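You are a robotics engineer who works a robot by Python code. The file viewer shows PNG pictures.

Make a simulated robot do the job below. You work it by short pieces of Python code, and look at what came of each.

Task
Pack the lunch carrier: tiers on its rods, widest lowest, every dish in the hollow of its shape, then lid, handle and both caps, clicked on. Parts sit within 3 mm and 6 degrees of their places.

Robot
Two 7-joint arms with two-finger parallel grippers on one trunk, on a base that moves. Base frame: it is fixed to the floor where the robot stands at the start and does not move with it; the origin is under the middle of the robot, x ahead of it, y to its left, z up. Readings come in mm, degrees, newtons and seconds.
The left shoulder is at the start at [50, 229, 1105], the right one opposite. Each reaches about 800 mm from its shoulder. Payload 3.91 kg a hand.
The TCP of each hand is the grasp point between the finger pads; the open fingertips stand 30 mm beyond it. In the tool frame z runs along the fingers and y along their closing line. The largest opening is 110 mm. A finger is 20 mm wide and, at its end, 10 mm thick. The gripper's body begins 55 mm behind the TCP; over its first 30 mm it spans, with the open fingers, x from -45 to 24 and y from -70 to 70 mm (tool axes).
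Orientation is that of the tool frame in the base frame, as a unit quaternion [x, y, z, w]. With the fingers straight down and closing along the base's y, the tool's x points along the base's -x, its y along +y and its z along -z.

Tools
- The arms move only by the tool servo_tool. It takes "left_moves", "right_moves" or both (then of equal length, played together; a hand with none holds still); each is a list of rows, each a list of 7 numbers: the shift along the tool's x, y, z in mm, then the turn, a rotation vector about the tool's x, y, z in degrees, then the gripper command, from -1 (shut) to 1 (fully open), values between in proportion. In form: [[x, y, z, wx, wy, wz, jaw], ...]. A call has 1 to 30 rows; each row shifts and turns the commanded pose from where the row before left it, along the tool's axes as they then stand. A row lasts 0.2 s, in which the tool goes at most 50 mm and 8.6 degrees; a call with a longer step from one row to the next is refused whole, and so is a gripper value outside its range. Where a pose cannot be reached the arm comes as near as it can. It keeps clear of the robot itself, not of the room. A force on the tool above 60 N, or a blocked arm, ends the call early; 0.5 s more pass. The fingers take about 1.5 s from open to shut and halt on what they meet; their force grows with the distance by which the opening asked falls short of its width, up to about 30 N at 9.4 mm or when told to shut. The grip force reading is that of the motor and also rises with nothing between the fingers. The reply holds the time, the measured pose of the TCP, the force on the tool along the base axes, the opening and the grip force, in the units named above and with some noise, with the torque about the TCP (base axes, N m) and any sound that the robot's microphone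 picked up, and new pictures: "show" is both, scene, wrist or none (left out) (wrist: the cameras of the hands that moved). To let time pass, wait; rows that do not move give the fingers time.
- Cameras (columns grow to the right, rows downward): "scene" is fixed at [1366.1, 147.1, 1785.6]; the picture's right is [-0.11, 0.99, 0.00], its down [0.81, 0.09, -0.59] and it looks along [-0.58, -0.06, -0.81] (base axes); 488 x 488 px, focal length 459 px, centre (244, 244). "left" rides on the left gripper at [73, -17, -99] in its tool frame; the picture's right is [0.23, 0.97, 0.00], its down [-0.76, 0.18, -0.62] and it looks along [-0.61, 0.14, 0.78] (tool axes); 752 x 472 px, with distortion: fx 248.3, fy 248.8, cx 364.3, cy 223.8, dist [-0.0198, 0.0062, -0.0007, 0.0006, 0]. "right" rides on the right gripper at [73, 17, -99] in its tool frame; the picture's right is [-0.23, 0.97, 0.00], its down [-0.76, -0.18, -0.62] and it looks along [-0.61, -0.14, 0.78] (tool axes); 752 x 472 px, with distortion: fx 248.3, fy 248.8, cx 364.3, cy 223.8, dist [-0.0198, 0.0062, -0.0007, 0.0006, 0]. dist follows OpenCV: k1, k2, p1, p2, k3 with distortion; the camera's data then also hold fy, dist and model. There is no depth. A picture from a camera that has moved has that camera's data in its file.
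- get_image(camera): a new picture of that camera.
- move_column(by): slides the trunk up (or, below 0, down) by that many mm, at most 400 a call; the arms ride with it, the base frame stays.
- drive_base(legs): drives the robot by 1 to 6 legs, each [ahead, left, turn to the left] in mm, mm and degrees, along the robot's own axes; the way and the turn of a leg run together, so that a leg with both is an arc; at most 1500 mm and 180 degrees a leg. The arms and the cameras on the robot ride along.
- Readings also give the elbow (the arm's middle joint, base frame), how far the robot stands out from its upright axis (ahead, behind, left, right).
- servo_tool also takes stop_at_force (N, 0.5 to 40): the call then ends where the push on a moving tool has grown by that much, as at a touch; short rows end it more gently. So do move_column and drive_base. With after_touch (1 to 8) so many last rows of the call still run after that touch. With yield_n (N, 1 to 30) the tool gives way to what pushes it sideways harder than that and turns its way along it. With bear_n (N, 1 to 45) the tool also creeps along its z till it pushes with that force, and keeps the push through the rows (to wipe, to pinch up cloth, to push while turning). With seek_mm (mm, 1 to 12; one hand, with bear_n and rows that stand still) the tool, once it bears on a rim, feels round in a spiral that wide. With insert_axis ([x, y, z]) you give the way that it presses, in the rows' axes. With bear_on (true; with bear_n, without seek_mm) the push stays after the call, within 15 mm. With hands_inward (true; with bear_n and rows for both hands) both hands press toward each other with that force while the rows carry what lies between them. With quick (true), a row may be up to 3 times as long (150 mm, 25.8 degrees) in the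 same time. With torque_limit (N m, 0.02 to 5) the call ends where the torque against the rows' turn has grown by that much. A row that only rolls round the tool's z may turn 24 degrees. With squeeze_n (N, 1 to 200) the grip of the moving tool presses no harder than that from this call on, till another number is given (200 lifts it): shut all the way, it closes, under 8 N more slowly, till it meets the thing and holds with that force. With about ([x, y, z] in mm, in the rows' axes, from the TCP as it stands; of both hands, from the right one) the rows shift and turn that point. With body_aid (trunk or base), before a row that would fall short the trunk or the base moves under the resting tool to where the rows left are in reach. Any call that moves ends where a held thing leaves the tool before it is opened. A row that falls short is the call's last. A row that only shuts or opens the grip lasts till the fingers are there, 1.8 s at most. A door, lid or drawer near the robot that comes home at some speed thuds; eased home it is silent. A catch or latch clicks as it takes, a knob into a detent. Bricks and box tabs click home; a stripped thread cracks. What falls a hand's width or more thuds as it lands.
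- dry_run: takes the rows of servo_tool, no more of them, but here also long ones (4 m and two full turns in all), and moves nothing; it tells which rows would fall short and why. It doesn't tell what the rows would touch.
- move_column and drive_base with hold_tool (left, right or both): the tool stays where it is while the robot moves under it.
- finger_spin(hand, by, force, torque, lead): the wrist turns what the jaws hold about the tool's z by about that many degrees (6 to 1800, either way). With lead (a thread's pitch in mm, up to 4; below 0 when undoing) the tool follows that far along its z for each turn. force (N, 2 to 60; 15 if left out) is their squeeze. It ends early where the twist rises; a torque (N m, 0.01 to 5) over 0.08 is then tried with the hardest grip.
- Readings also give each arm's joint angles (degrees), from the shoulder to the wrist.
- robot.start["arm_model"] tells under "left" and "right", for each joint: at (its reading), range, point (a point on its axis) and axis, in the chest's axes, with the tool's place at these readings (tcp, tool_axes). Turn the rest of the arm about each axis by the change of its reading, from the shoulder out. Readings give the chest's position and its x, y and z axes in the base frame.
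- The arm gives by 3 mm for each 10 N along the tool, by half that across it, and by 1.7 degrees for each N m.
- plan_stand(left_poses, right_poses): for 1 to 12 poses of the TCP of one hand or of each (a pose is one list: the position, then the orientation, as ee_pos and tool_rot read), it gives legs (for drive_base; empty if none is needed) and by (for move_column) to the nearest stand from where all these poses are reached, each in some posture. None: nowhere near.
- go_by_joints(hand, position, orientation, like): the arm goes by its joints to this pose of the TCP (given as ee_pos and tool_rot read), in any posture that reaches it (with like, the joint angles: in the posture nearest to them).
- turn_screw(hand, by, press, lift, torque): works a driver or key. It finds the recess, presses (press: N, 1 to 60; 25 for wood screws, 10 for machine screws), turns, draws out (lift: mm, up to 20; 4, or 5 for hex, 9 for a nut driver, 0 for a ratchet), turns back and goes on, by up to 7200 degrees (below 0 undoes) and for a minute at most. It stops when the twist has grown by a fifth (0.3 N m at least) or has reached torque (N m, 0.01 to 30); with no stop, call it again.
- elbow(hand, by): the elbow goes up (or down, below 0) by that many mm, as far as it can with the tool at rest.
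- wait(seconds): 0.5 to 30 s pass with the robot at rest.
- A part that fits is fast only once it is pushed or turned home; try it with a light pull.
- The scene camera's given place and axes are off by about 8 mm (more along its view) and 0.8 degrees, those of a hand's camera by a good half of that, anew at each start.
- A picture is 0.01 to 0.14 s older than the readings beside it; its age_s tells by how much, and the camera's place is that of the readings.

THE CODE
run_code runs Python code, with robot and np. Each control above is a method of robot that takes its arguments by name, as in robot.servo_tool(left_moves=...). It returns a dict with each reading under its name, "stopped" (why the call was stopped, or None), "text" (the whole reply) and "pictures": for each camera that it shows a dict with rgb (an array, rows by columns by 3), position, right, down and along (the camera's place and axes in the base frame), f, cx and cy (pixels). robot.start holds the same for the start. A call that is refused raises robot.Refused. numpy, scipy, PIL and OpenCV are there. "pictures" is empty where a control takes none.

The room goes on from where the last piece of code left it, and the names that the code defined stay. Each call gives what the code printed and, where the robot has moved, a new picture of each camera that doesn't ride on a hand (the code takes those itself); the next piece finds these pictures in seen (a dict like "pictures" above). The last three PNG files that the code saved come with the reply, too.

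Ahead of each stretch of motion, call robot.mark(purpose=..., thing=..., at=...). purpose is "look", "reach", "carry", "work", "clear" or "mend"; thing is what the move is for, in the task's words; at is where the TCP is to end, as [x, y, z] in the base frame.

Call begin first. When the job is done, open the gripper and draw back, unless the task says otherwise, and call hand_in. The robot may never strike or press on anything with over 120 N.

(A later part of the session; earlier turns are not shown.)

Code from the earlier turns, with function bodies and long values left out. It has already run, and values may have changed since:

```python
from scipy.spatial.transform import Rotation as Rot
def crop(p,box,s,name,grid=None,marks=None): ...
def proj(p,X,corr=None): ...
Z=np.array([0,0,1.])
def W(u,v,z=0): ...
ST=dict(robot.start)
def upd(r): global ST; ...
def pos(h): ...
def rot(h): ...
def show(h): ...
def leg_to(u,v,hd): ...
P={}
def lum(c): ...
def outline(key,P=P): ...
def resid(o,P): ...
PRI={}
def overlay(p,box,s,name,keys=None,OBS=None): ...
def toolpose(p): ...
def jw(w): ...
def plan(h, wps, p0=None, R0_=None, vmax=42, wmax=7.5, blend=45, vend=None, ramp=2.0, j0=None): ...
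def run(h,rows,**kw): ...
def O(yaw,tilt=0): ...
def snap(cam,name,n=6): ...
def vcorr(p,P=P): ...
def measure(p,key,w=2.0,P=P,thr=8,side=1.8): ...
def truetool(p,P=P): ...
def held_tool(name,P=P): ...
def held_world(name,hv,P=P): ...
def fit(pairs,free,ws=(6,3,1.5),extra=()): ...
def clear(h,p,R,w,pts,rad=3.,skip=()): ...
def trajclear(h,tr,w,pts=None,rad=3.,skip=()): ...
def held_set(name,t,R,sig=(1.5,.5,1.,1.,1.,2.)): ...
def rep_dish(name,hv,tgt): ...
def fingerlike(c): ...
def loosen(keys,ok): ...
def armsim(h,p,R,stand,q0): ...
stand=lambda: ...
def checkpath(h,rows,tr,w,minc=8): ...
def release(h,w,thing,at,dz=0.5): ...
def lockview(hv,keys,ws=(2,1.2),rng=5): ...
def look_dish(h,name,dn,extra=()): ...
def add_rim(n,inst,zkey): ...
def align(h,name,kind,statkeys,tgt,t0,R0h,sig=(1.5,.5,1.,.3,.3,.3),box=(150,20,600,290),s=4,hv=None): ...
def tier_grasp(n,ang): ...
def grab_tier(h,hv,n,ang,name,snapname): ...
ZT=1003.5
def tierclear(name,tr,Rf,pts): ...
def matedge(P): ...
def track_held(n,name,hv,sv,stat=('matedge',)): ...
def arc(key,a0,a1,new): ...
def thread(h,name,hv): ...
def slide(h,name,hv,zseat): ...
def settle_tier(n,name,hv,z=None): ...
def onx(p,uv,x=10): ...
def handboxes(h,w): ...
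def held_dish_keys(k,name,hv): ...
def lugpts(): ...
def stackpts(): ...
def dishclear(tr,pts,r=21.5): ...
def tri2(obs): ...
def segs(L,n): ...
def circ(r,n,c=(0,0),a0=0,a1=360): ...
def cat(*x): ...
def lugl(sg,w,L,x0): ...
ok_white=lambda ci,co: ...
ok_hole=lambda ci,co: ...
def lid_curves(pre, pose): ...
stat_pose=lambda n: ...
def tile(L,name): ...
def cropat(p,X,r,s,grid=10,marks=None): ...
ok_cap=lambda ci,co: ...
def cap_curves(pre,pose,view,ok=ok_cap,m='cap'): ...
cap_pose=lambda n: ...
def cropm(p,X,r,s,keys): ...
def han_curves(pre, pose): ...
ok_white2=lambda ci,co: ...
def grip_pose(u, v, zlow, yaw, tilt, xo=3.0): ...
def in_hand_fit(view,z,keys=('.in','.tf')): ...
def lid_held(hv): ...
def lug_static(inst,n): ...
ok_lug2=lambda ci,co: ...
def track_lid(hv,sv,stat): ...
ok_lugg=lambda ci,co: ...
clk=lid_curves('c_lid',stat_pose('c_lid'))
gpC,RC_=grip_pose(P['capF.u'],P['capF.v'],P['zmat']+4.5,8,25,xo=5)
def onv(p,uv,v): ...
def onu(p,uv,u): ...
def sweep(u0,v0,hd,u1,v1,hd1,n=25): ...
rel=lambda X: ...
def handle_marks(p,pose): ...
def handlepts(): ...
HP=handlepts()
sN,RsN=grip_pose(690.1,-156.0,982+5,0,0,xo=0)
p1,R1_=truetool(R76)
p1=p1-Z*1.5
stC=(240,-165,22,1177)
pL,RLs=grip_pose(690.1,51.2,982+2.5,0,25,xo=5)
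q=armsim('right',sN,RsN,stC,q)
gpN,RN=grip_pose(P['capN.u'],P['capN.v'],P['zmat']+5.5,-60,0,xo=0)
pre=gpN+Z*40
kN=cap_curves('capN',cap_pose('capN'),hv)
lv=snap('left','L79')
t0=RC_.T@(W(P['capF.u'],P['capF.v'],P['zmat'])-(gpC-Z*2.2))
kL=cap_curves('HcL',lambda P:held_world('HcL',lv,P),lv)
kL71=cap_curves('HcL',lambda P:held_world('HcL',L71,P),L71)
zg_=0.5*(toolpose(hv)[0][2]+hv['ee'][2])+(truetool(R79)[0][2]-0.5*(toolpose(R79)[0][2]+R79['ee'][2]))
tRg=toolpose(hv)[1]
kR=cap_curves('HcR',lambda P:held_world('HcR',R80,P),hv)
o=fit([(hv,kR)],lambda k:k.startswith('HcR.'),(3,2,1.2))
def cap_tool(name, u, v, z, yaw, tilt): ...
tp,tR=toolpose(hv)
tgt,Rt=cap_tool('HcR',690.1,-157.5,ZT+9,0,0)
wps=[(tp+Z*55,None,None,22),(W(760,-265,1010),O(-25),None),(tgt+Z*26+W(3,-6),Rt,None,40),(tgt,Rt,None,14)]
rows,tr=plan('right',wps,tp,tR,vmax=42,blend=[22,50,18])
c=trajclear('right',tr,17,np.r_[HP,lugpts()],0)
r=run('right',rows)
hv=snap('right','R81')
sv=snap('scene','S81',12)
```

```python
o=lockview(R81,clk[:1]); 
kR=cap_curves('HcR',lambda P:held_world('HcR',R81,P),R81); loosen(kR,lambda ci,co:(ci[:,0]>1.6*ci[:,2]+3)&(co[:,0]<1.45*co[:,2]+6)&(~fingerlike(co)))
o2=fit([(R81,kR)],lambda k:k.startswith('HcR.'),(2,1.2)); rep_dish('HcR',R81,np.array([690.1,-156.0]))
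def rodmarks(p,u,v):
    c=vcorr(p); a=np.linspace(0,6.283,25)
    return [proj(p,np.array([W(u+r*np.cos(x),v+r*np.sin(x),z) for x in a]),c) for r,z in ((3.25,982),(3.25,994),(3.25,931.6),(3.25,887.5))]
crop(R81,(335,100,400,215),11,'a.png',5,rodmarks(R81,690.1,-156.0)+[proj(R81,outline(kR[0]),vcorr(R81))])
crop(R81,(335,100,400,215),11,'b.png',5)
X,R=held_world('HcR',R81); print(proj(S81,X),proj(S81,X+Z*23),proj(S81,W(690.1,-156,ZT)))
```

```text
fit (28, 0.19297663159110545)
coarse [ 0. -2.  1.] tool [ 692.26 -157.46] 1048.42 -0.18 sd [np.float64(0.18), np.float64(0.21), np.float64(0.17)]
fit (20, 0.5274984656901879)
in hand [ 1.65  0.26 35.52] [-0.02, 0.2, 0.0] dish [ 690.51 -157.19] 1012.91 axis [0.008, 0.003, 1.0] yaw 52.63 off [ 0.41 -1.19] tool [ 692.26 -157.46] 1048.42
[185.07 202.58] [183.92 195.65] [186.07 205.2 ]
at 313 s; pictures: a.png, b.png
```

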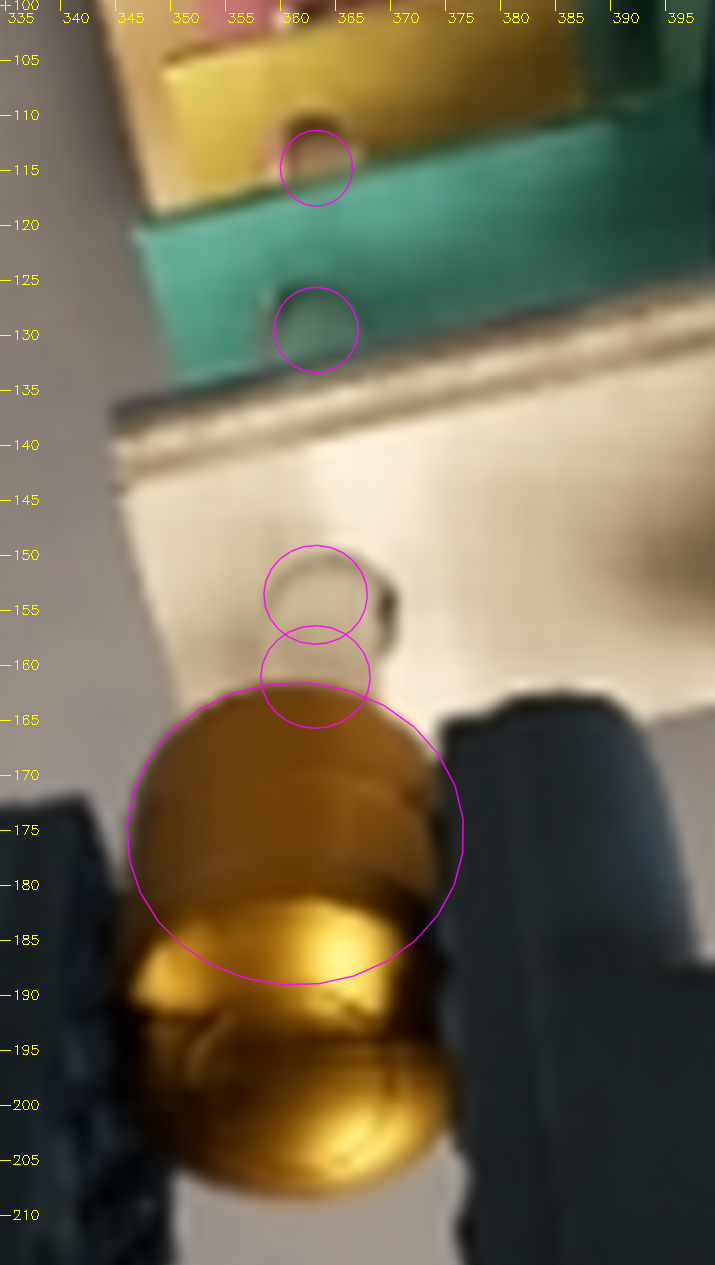

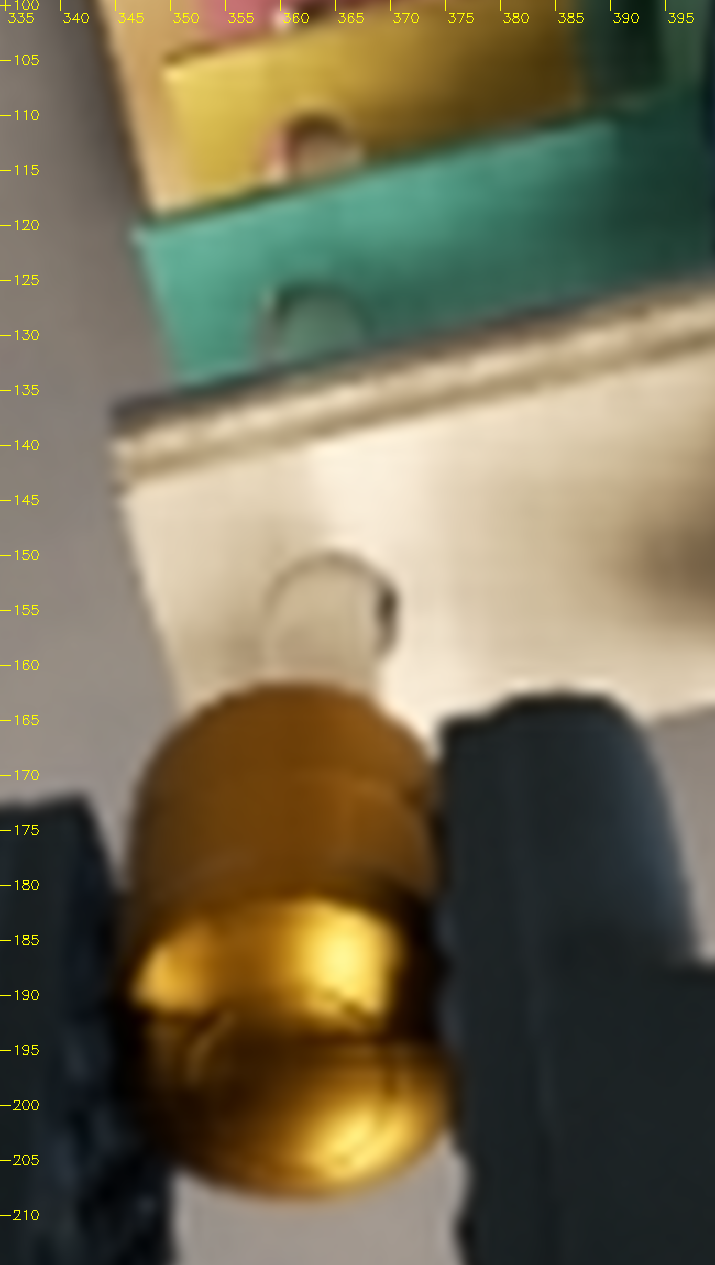

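```python
P['HcR.q1']=0.1
tp,tR=truetool(R81); pT,RT=cap_tool('HcR',690.45,-155.95,1008,0,0)
rows,_=plan('right',[(pT,RT,None)],tp,tR,vmax=3.5,ramp=1); rows+=[[0,0,0,0,0,0,-1]]
rows2,_=plan('right',[(pT-Z*29,RT,None)],pT,RT,vmax=3.5,ramp=0)
r=run('right',rows+rows2,stop_at_force=6)
hv=snap('right','R82'); sv=snap('scene','S82',8); o=lockview(hv,clk[:1]); rep_dish('HcR',hv,np.array([690.45,-156.0]))
kR=cap_curves('HcR',lambda P:held_world('HcR',R82,P),R82)
crop(hv,(310,100,430,220),10,'a.png',5,[proj(hv,outline(kR[0]),vcorr(hv))]); crop(sv,(165,180,215,230),18,'b.png',5)
```

```text
["right joints allow a turn about the tool's z of: [260.0, -80.0]", "stopped in row 13 (right hand): the force on the tool changed by as much as was asked; the commanded pose now lies on the row's line, as far along as the tool got"]
right uv [ 691.8 -158. ] z 1023.5 yaw -0.1 zaxis [0.008, 0.004, -1.0] F [0.3, -0.8, 0.3] M [0.02, 0.02, 0.03] w 16.6 29.7 q [88.2, 44.6, -79.9, 110.9, -88.4, 98.6, -91.0] elb [ 660. -457.] 1167.4 stop stopped in row 13 (right hand): the force on the tool changed by as much as was asked; the commanded pose now lies on the row's line, as far along as the tool got t 316.0
R82 cam off [ 73.78  18.97 -98.44] [0.09 0.09 0.09]
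fit (18, 0.18173385210079096)
coarse [-0.5 -1.   0. ] tool [ 691.41 -156.58] 1022.91 -0.19 sd [np.float64(0.18), np.float64(0.28), np.float64(0.21)]
in hand [ 1.65  0.1  35.52] [-0.02, 0.2, 0.0] dish [ 689.98 -156.41] 987.39 axis [-0.001, -0.0, 1.0] yaw 52.61 off [-0.47 -0.41] tool [ 691.41 -156.58] 1022.91
at 316 s; pictures: scene, a.png, b.png
```

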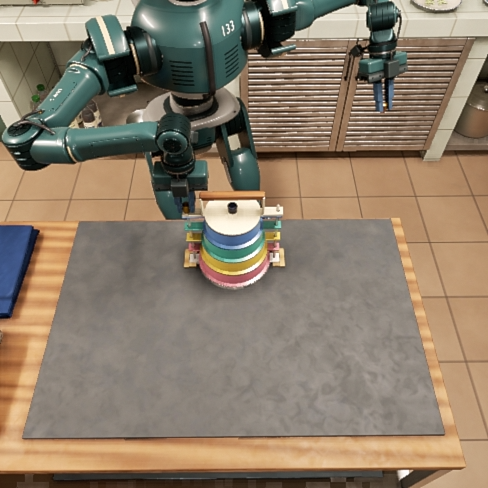

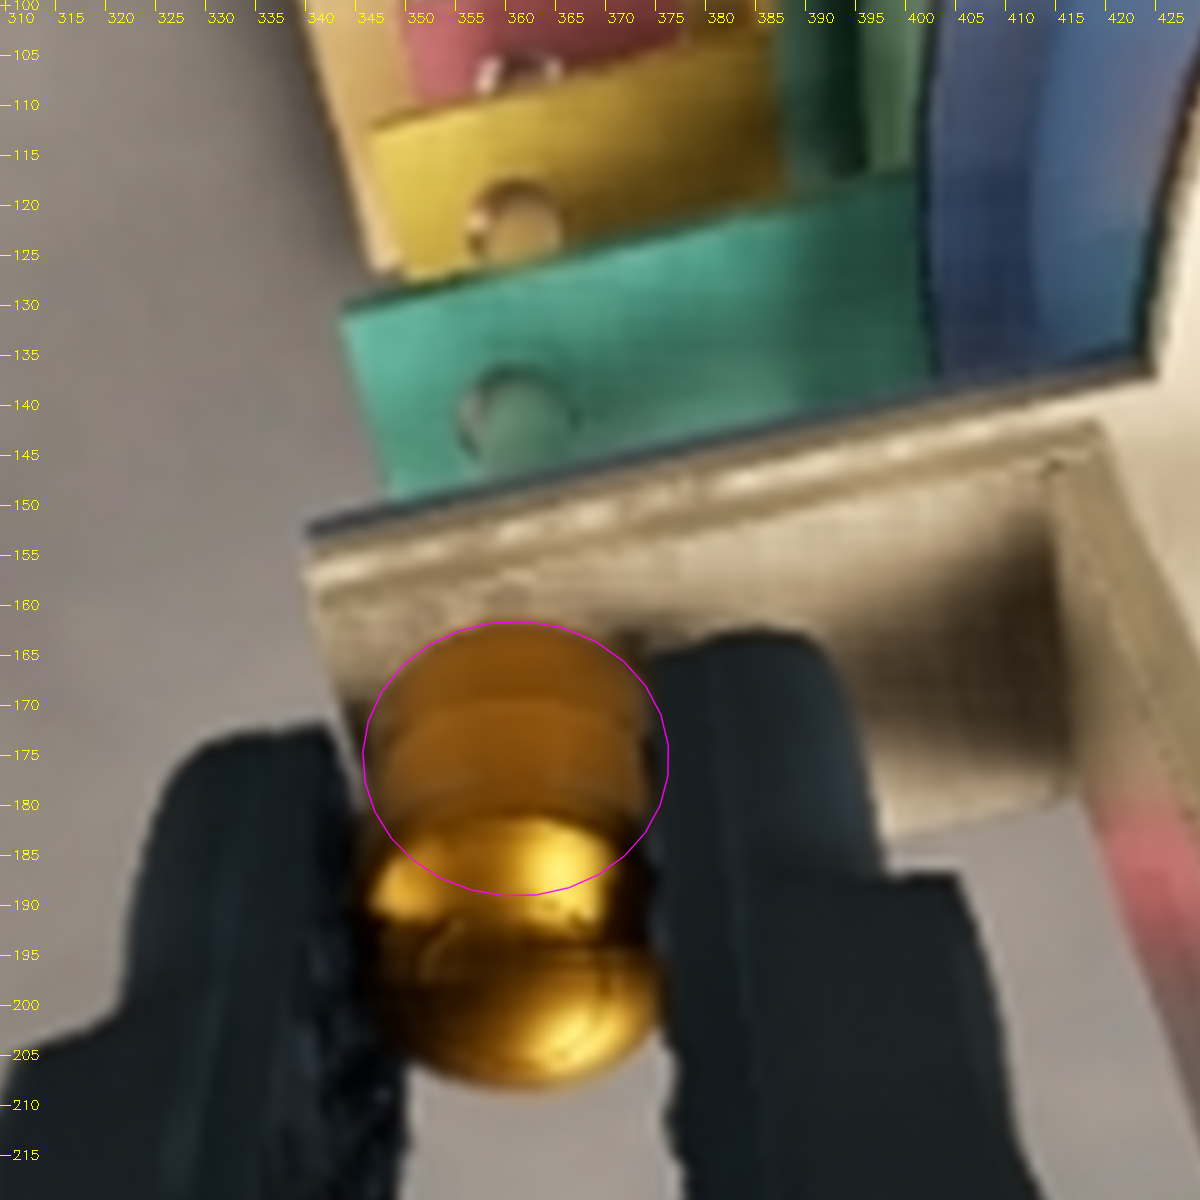

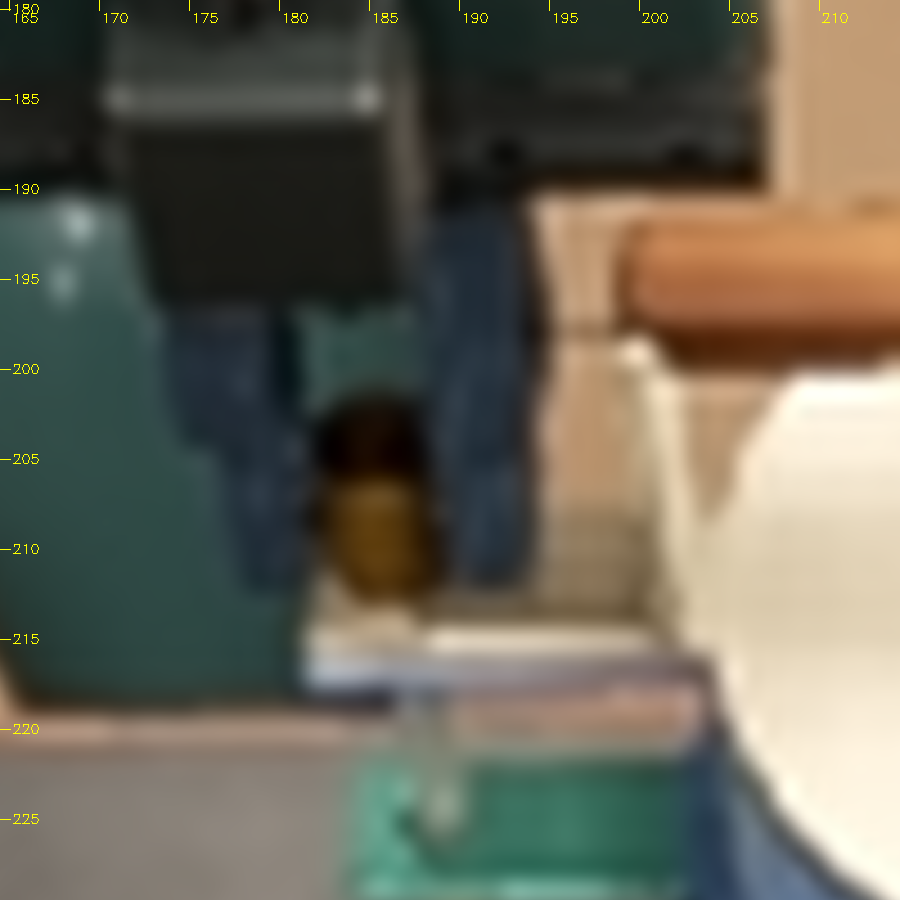

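```python
robot.mark(purpose='work',thing='near cap',at=(pos('right')-Z*5).tolist())
zb=pos('right')[2]; Rn=rot('right'); st_=list(map(float,Rn.T@(-Z*2.)))
r=run('right',[st_+[0,0,0,-1]]*8,stop_at_force=25); print(r['text'].split('\n')[-3:],zb-pos('right')[2])
hv=snap('right','R83'); sv=snap('scene','S83',8); o=lockview(hv,clk[:1]); rep_dish('HcR',hv,np.array([690.45,-156.0]))
kR=cap_curves('HcR',lambda P:held_world('HcR',R83,P),R83)
crop(hv,(310,100,430,220),10,'a.png',5,[proj(hv,outline(kR[0]),vcorr(hv))]); crop(sv,(165,180,215,230),18,'b.png',5)
```

```text
["right joints allow a turn about the tool's z of: [260.0, -80.0]", 'heard: snap']
right uv [ 690.8 -156.6] z 1017.2 yaw -0.1 zaxis [0.014, 0.005, -1.0] F [0.7, -2.1, 19.0] M [-0.16, 0.02, 0.0] w 16.9 30.0 q [87.3, 44.7, -80.3, 111.1, -89.7, 97.8, -91.0] elb [ 662. -454.] 1161.6 stop None t 317.9
['chest position: [251.7, -133.3, 1170.8]', 'chest axes: [[0.869, 0.4948, 0.0014], [-0.4948, 0.869, -0.0004], [-0.0014, -0.0004, 1.0]]', 'heard: snap'] 6.2999999999999545
R83 cam off [ 72.74  17.96 -96.39] [-0.04  0.09  0.1 ]
fit (20, 0.1335797609841739)
coarse [-1.  -0.5  1. ] tool [ 691.76 -156.23] 1015.68 -0.21 sd [np.float64(0.15), np.float64(0.24), np.float64(0.19)]
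in hand [ 1.65  0.1  35.52] [-0.02, 0.2, 0.0] dish [ 690.55 -155.99] 980.15 axis [-0.007, -0.003, 1.0] yaw 52.6 off [0.1  0.01] tool [ 691.76 -156.23] 1015.68
at 318 s; pictures: scene, a.png, b.png
```

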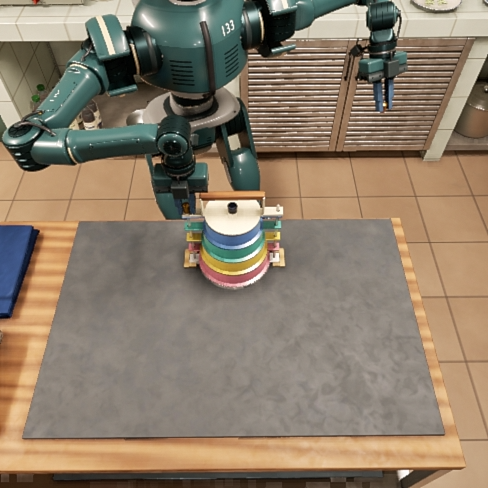

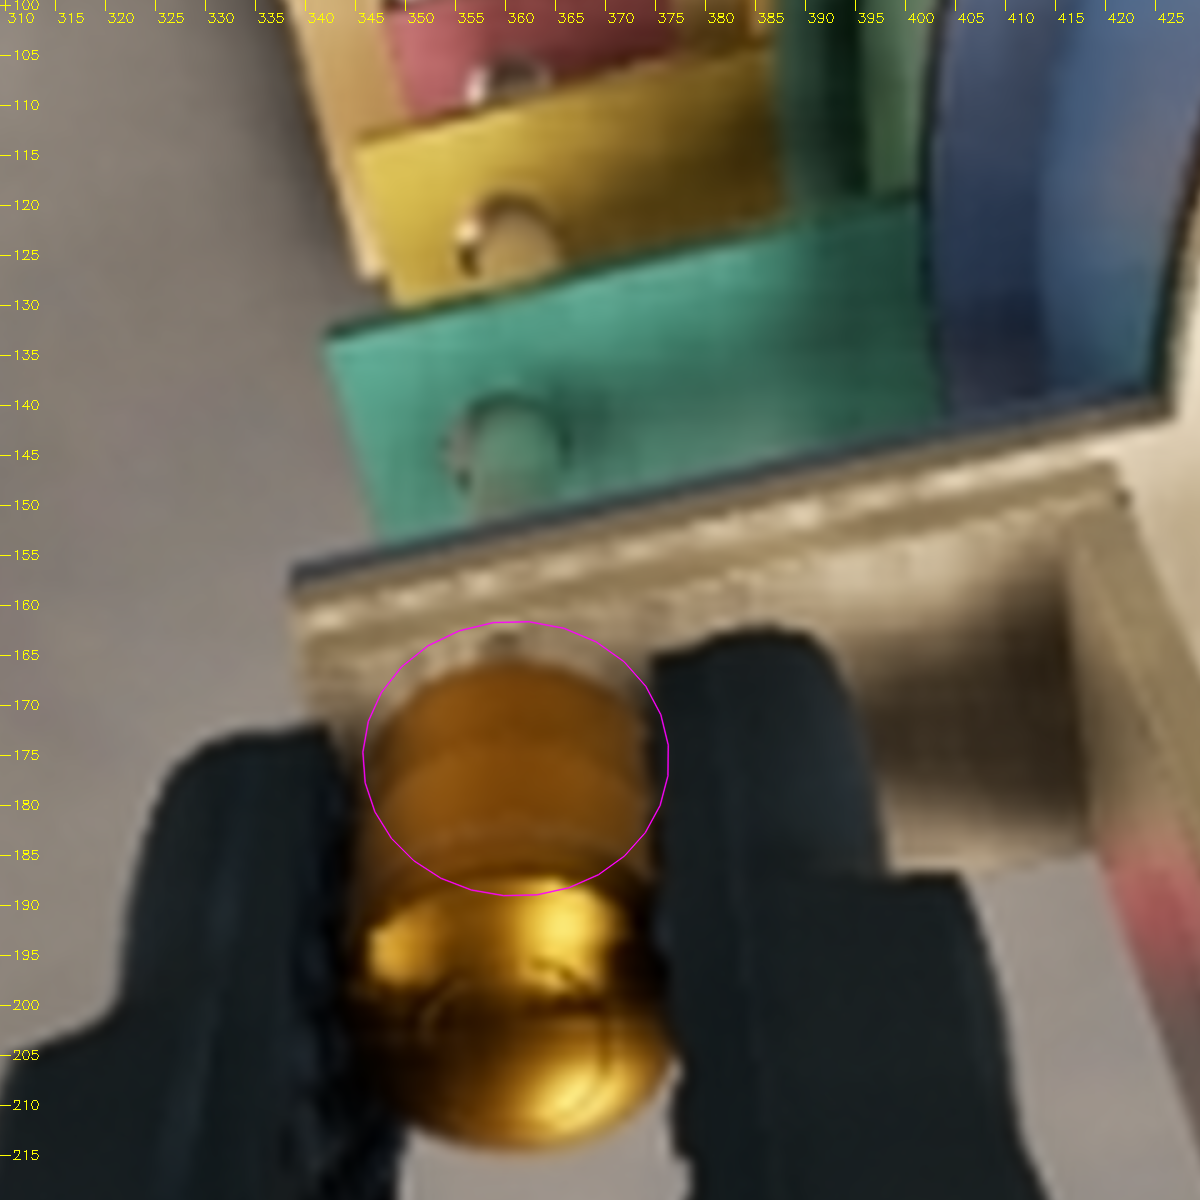

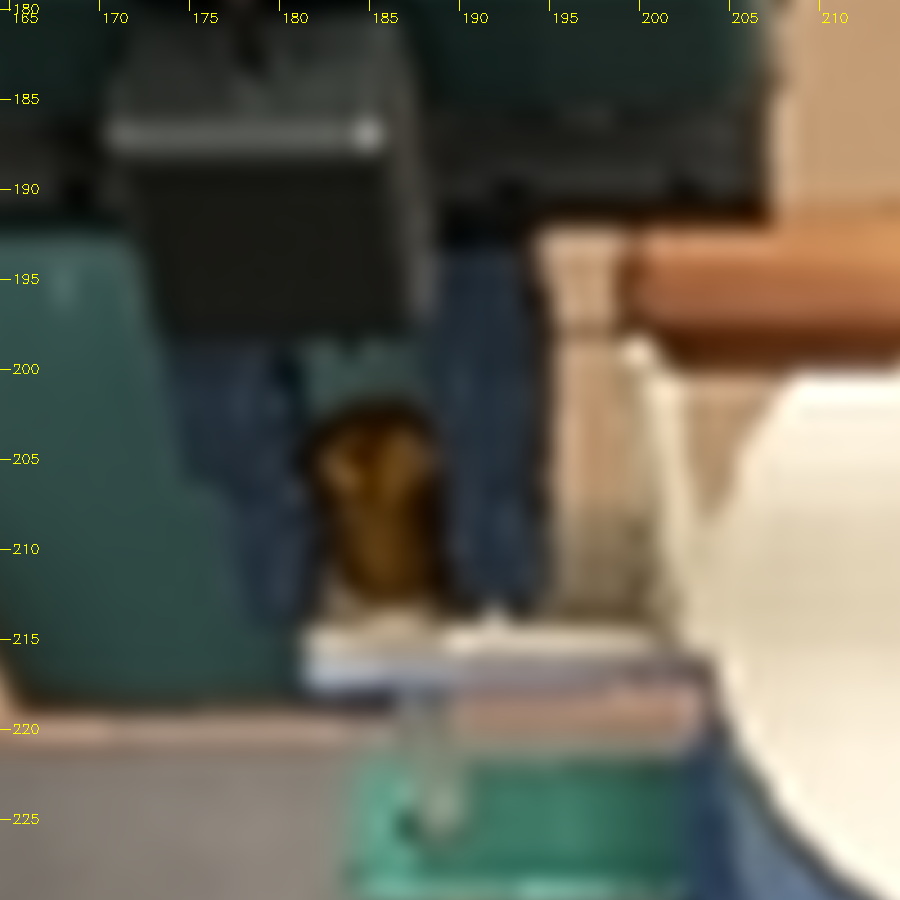

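```python
Rn=rot('right'); up=lambda d,R:list(map(float,R.T@(Z*d)))+[0,0,0,-1]
r=run('right',[up(3.2,Rn)]*3+[up(1.0,Rn),up(0.6,Rn)]+[up(0,Rn)]*3)
hv=snap('right','R84'); o=lockview(hv,clk[:1])
kR=cap_curves('HcR',lambda P:held_world('HcR',R84,P),R84); loosen(kR,lambda ci,co:(ci[:,0]>1.6*ci[:,2]+3)&(co[:,0]<1.55*co[:,2]+6)&(~fingerlike(co)))
P['HcR.q2']-=5.4; PRI['HcR.q2']=(P['HcR.q2'],5); PRI['HcR.q0']=(P['HcR.q0'],0.2)
o2=fit([(hv,kR)],lambda k:k.startswith('HcR.'),(2,1.2)); rep_dish('HcR',hv,np.array([690.45,-156.0]))
overlay(hv,(310,100,430,220),10,'a.png',kR[:2],o2)
```

```text
["right joints allow a turn about the tool's z of: [260.0, -80.0]"]
right uv [ 691.  -156.5] z 1017.2 yaw -0.1 zaxis [0.006, 0.004, -1.0] F [-1.0, 0.5, -6.3] M [-0.03, -0.04, -0.01] w 16.8 30.0 q [87.3, 44.7, -80.2, 111.2, -89.4, 97.9, -91.0] elb [ 662. -454.] 1161.6 stop None t 319.5
R84 cam off [ 72.06  18.23 -96.49] [-0.01 -0.12  0.02]
fit (21, 0.15740386934255665)
coarse [-0.5  0.   1. ] tool [ 691.73 -156.13] 1015.53 -0.12 sd [np.float64(0.14), np.float64(0.21), np.float64(0.17)]
fit (19, 0.8170058666752533)
in hand [ 1.76  0.25 29.67] [0.02, 0.12, 0.0] dish [ 690.22 -155.77] 985.85 axis [-0.004, -0.002, 1.0] yaw 52.68 off [-0.23  0.23] tool [ 691.73 -156.13] 1015.53
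at 320 s; pictures: scene, a.png
```

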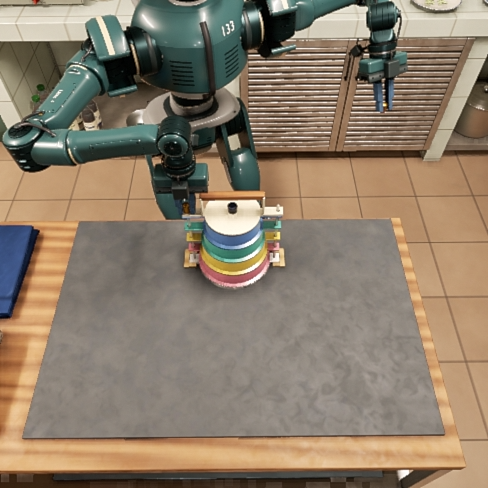

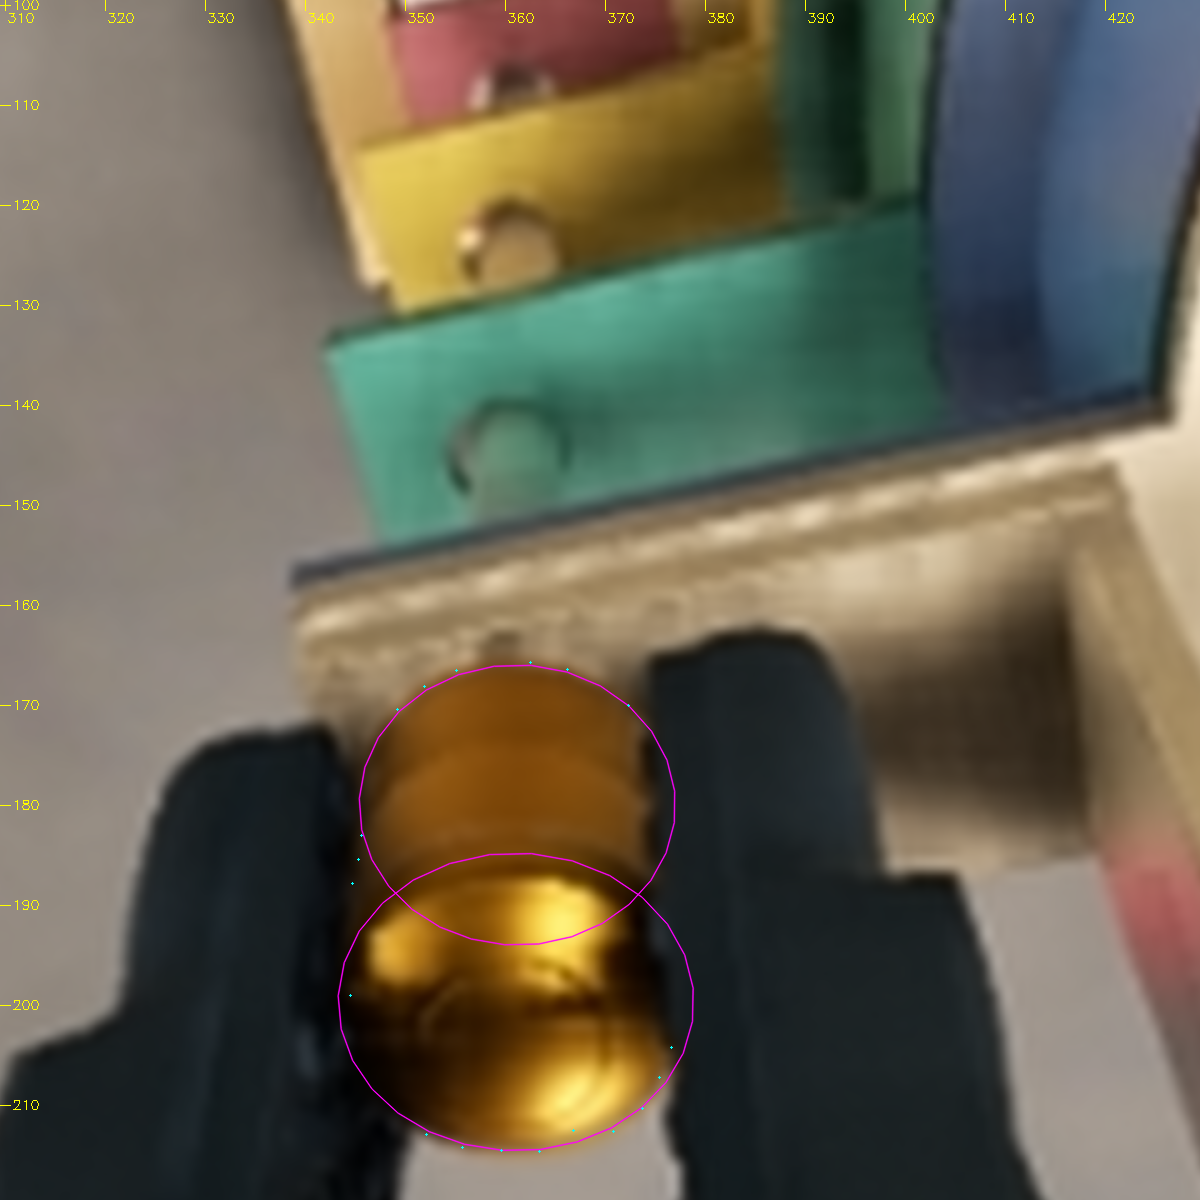

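```python
p1,R1_=truetool(R84); p1=p1+Z*1.0
parkR=W(640,-330,1085)
rows,tr=plan('right',[(p1+Z*52+W(0,-2),None,24,22),(parkR,O(-20),60)],p1,R1_,vmax=40,blend=[22],j0=jw(24))
checkpath('right',rows,tr,24,minc=5); c=trajclear('right',tr[:4],24,HP,0); print(c); assert c[0]>3
release('right',24,'near cap',parkR,2.0)
r=run('right',rows)
sv=snap('scene','S85',12); crop(sv,(165,180,300,235),13,'b.png',5)
# left cap
held_set('HcL',RC_.T@(W(P['capF.u'],P['capF.v'],P['zmat'])-(gpC-Z*2.4)),toolpose(L70)[1].T,(2,.3,.5,.01,.01,.01))
o=fit([(L71,[kL71[0],kL71[2]])],lambda k:k.startswith('HcL.'),(3,2,1.2)); t_,Rh=held_tool('HcL'); print(t_,'hang',-(toolpose(L70)[1]@t_)[2])
tgt,Rt=cap_tool('HcL',690.3,52.5,ZT+10,0,25)
wps=[(tgt+Z*28+W(-60,60),Rt,None),(tgt+Z*22+W(-3,4),Rt,None,30),(tgt,Rt,None,14)]
rows,tr=plan('left',wps,vmax=44,blend=[40,14]); checkpath('left',rows,tr,17,minc=5); c=trajclear('left',tr,17,np.r_[HP,lugpts()],0); print(c); assert c[0]>9
robot.mark(purpose='carry',thing='far cap',at=(tgt-Z*28).tolist())
r=run('left',rows)
hv=snap('left','L86'); sv=snap('scene','S86',12)
crop(hv,(20,0,480,300),4,'a.png',10); crop(sv,(255,180,300,225),22,'c.png',5)
```

```text
9 every row is in reach (8.7, 't+', [692.0, -156.0], 1022)
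arm clr [277, 167] [ 95.  79. -72. 131. -74. 107. -84.]
(4.8, 'f+', [692.0, -156.0], 1022)
["right joints allow a turn about the tool's z of: [260.0, -80.0]"]
right uv [ 692.5 -158.1] z 1017.2 yaw -0.1 zaxis [0.008, 0.004, -1.0] F [-0.1, 0.2, -0.3] M [0.0, 0.01, -0.03] w 23.6 0.0 q [87.3, 44.9, -80.1, 111.0, -89.4, 97.9, -91.3] elb [ 664. -453.] 1164.4 stop None t 320.2
["right joints allow a turn about the tool's z of: [250.0, -90.0]"]
right uv [ 639.9 -332.9] z 1084.8 yaw -19.62 zaxis [0.0, 0.004, -1.0] F [0.0, 0.1, 0.6] M [-0.02, 0.03, 0.02] w 59.4 0.1 q [92.3, 79.5, -69.0, 130.8, -74.1, 106.8, -83.9] elb [ 557. -607.] 1182.9 stop None t 322.3
fit (18, 0.1566305026169087)
[ 8.6  -0.05 34.02] hang 34.4898812253522
14 every row is in reach (11.9, 't-', 'end')
arm clr [352, 195] [ 94.  25. -86. 102.  74. -81.  55.]
(10.0, 'f-', 'end')
["left joints allow a turn about the tool's z of: [230.0, -120.0]"]
left uv [682.7  53.1] z 1048.8 yaw -0.17 zaxis [0.418, 0.051, -0.907] F [0.1, 0.1, -0.2] M [0.0, 0.0, -0.01] w 16.8 29.7 q [92.6, 25.6, -84.4, 102.6, 73.6, -81.6, 54.9] elb [413. 285.] 1189.6 stop None t 325.4
L86 cam off [ 72.94 -17.82 -99.29] [-0.09  0.    0.01]
at 325 s; pictures: scene, b.png, a.png, c.png
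```

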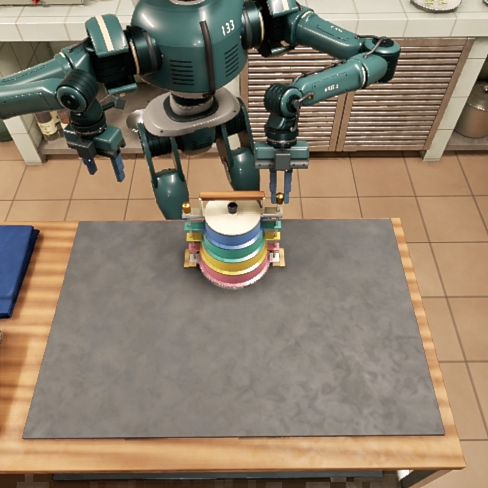

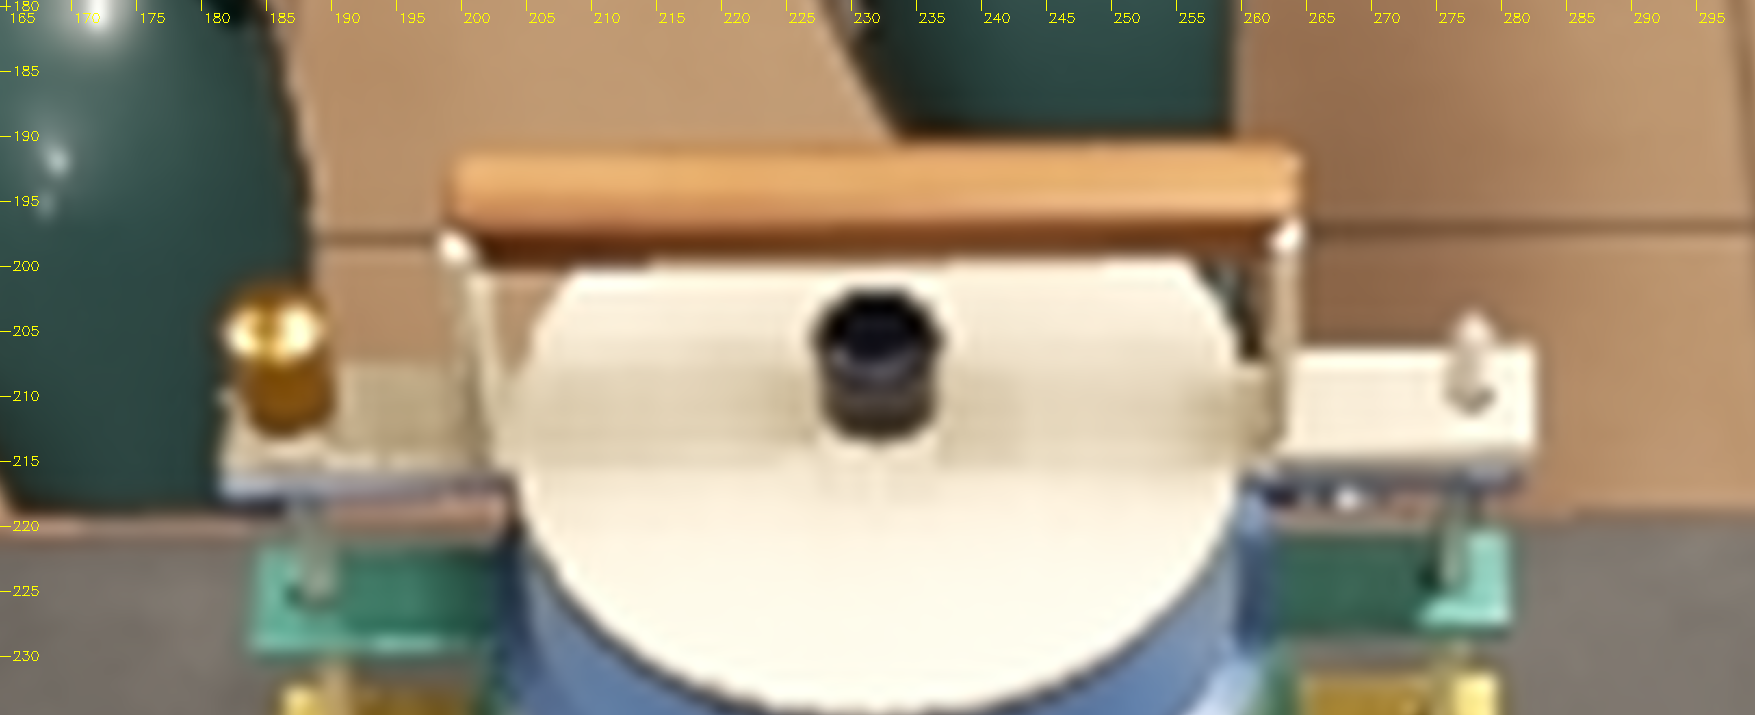

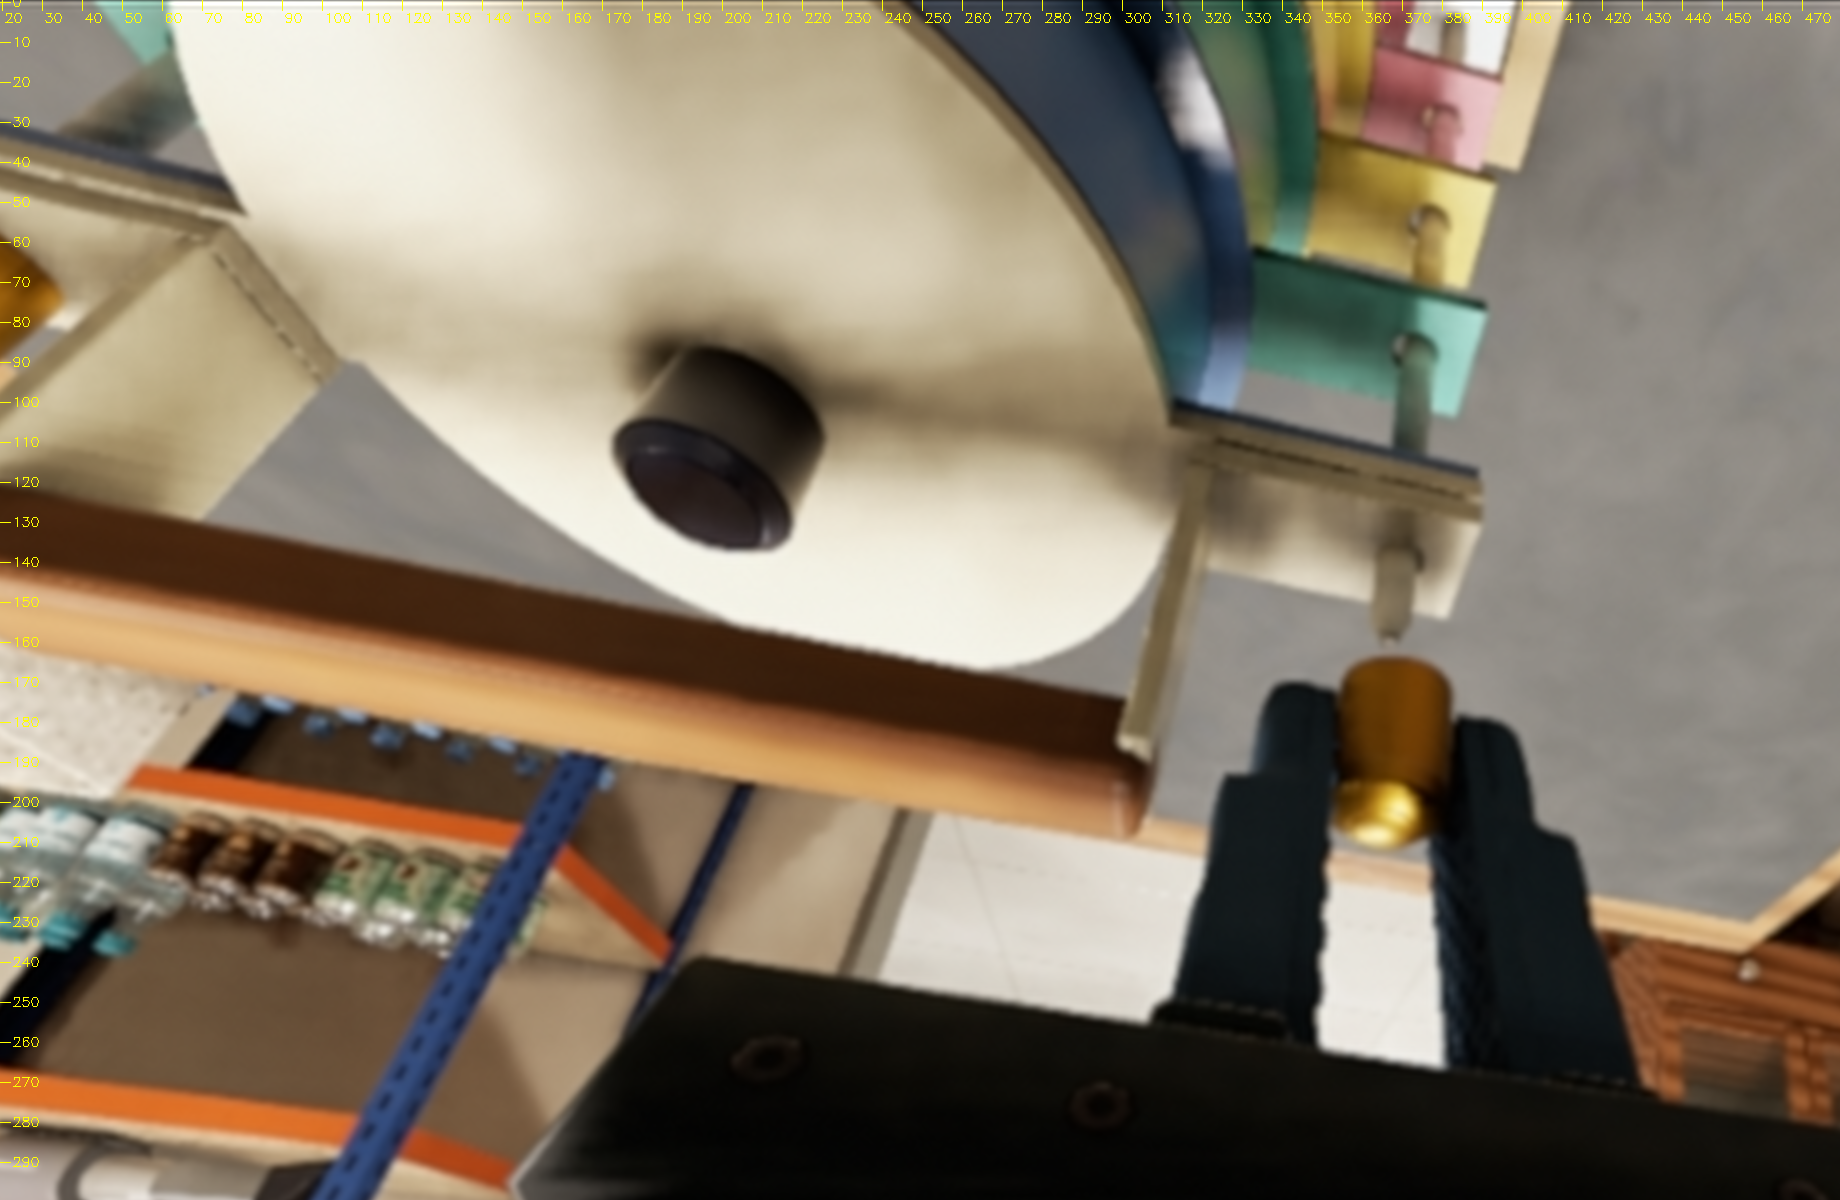

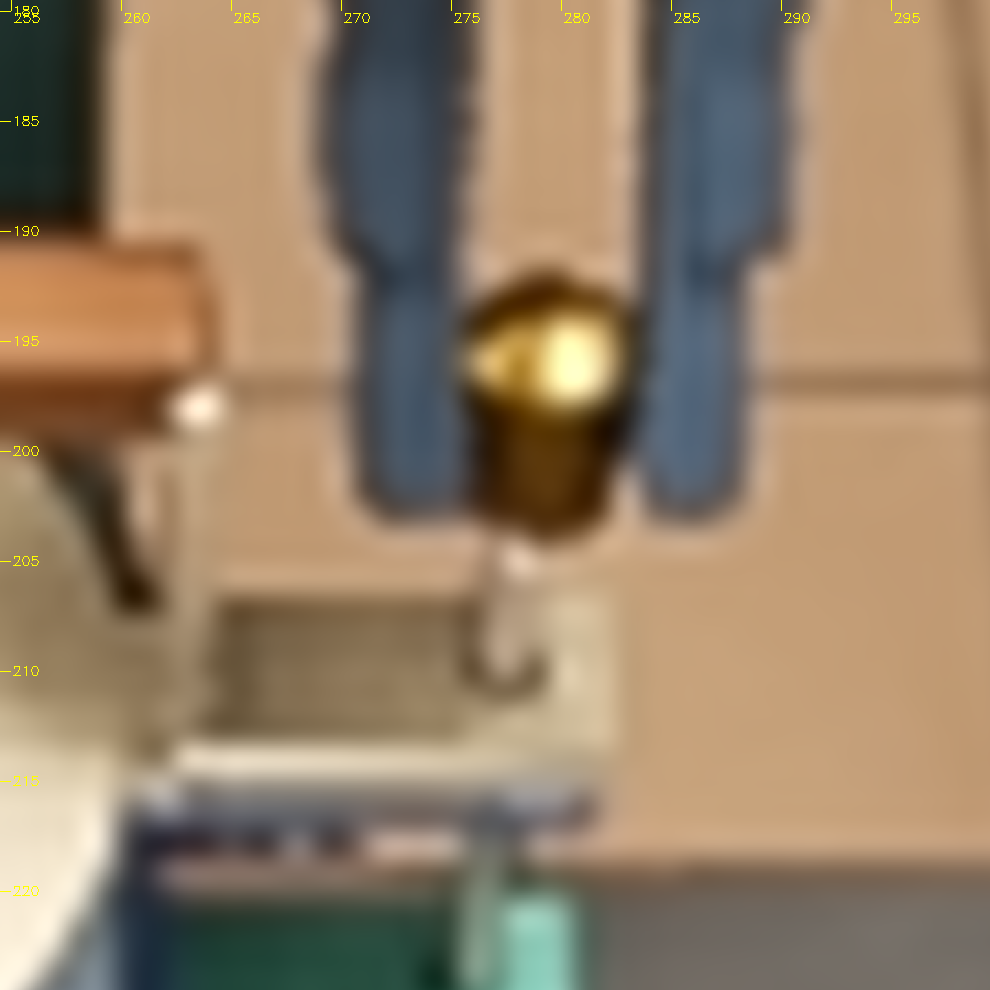

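```python
o=lockview(L86,clk[:1])
kL=cap_curves('HcL',lambda P:held_world('HcL',L86,P),L86); kS=cap_curves('HcL',lambda P:held_world('HcL',L86,P),S86,ok=lambda ci,co:(lum(co)-lum(ci)>40))
o2=fit([(L86,[kL[0],kL[2]])],lambda k:k.startswith('HcL.'),(2,1.2)); rep_dish('HcL',L86,np.array([690.3,51.2]))
o3=[measure(S86,k,1.5) for k in kS]; print([(x['key'][-4:],len(x['idx']),float((resid(x,P).mean()*.35).round(2))) for x in o3 if x])
tile([crop(L86,(345,125,395,185),14,None,5,rodmarks(L86,690.3,51.2)[:2]+[proj(L86,W(690.3,51.2,ZT),vcorr(L86)),proj(L86,outline(kL[0]),vcorr(L86))]),crop(L86,(345,125,395,185),14,None,5)],'a.png')
crop(S86,(268,186,292,214),30,'b.png',5,[proj(S86,outline(k)) for k in kS[:2]]+[proj(S86,W(690.3,51.2,ZT))])
overlay(L86,(0,0,420,200),4,'c.png',clk[:1],o)
```

```text
fit (30, 0.087321660124726)
coarse [-1.  -0.5  1. ] tool [683.45  53.3 ] 1047.81 -0.14 sd [np.float64(0.18), np.float64(0.19), np.float64(0.21)]
fit (19, 0.2027996726881414)
in hand [ 8.58 -0.06 34.02] [-0.0, -0.0, 0.0] dish [689.98  53.27] 1013.33 axis [-0.001, 0.0, 1.0] yaw -15.02 off [-0.32  2.07] tool [683.45  53.3 ] 1047.81
[('.bot', 12, -0.09), ('6.sh', 5, -0.19), ('side', 7, 0.17)]
at 325 s; pictures: a.png, b.png, c.png
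```

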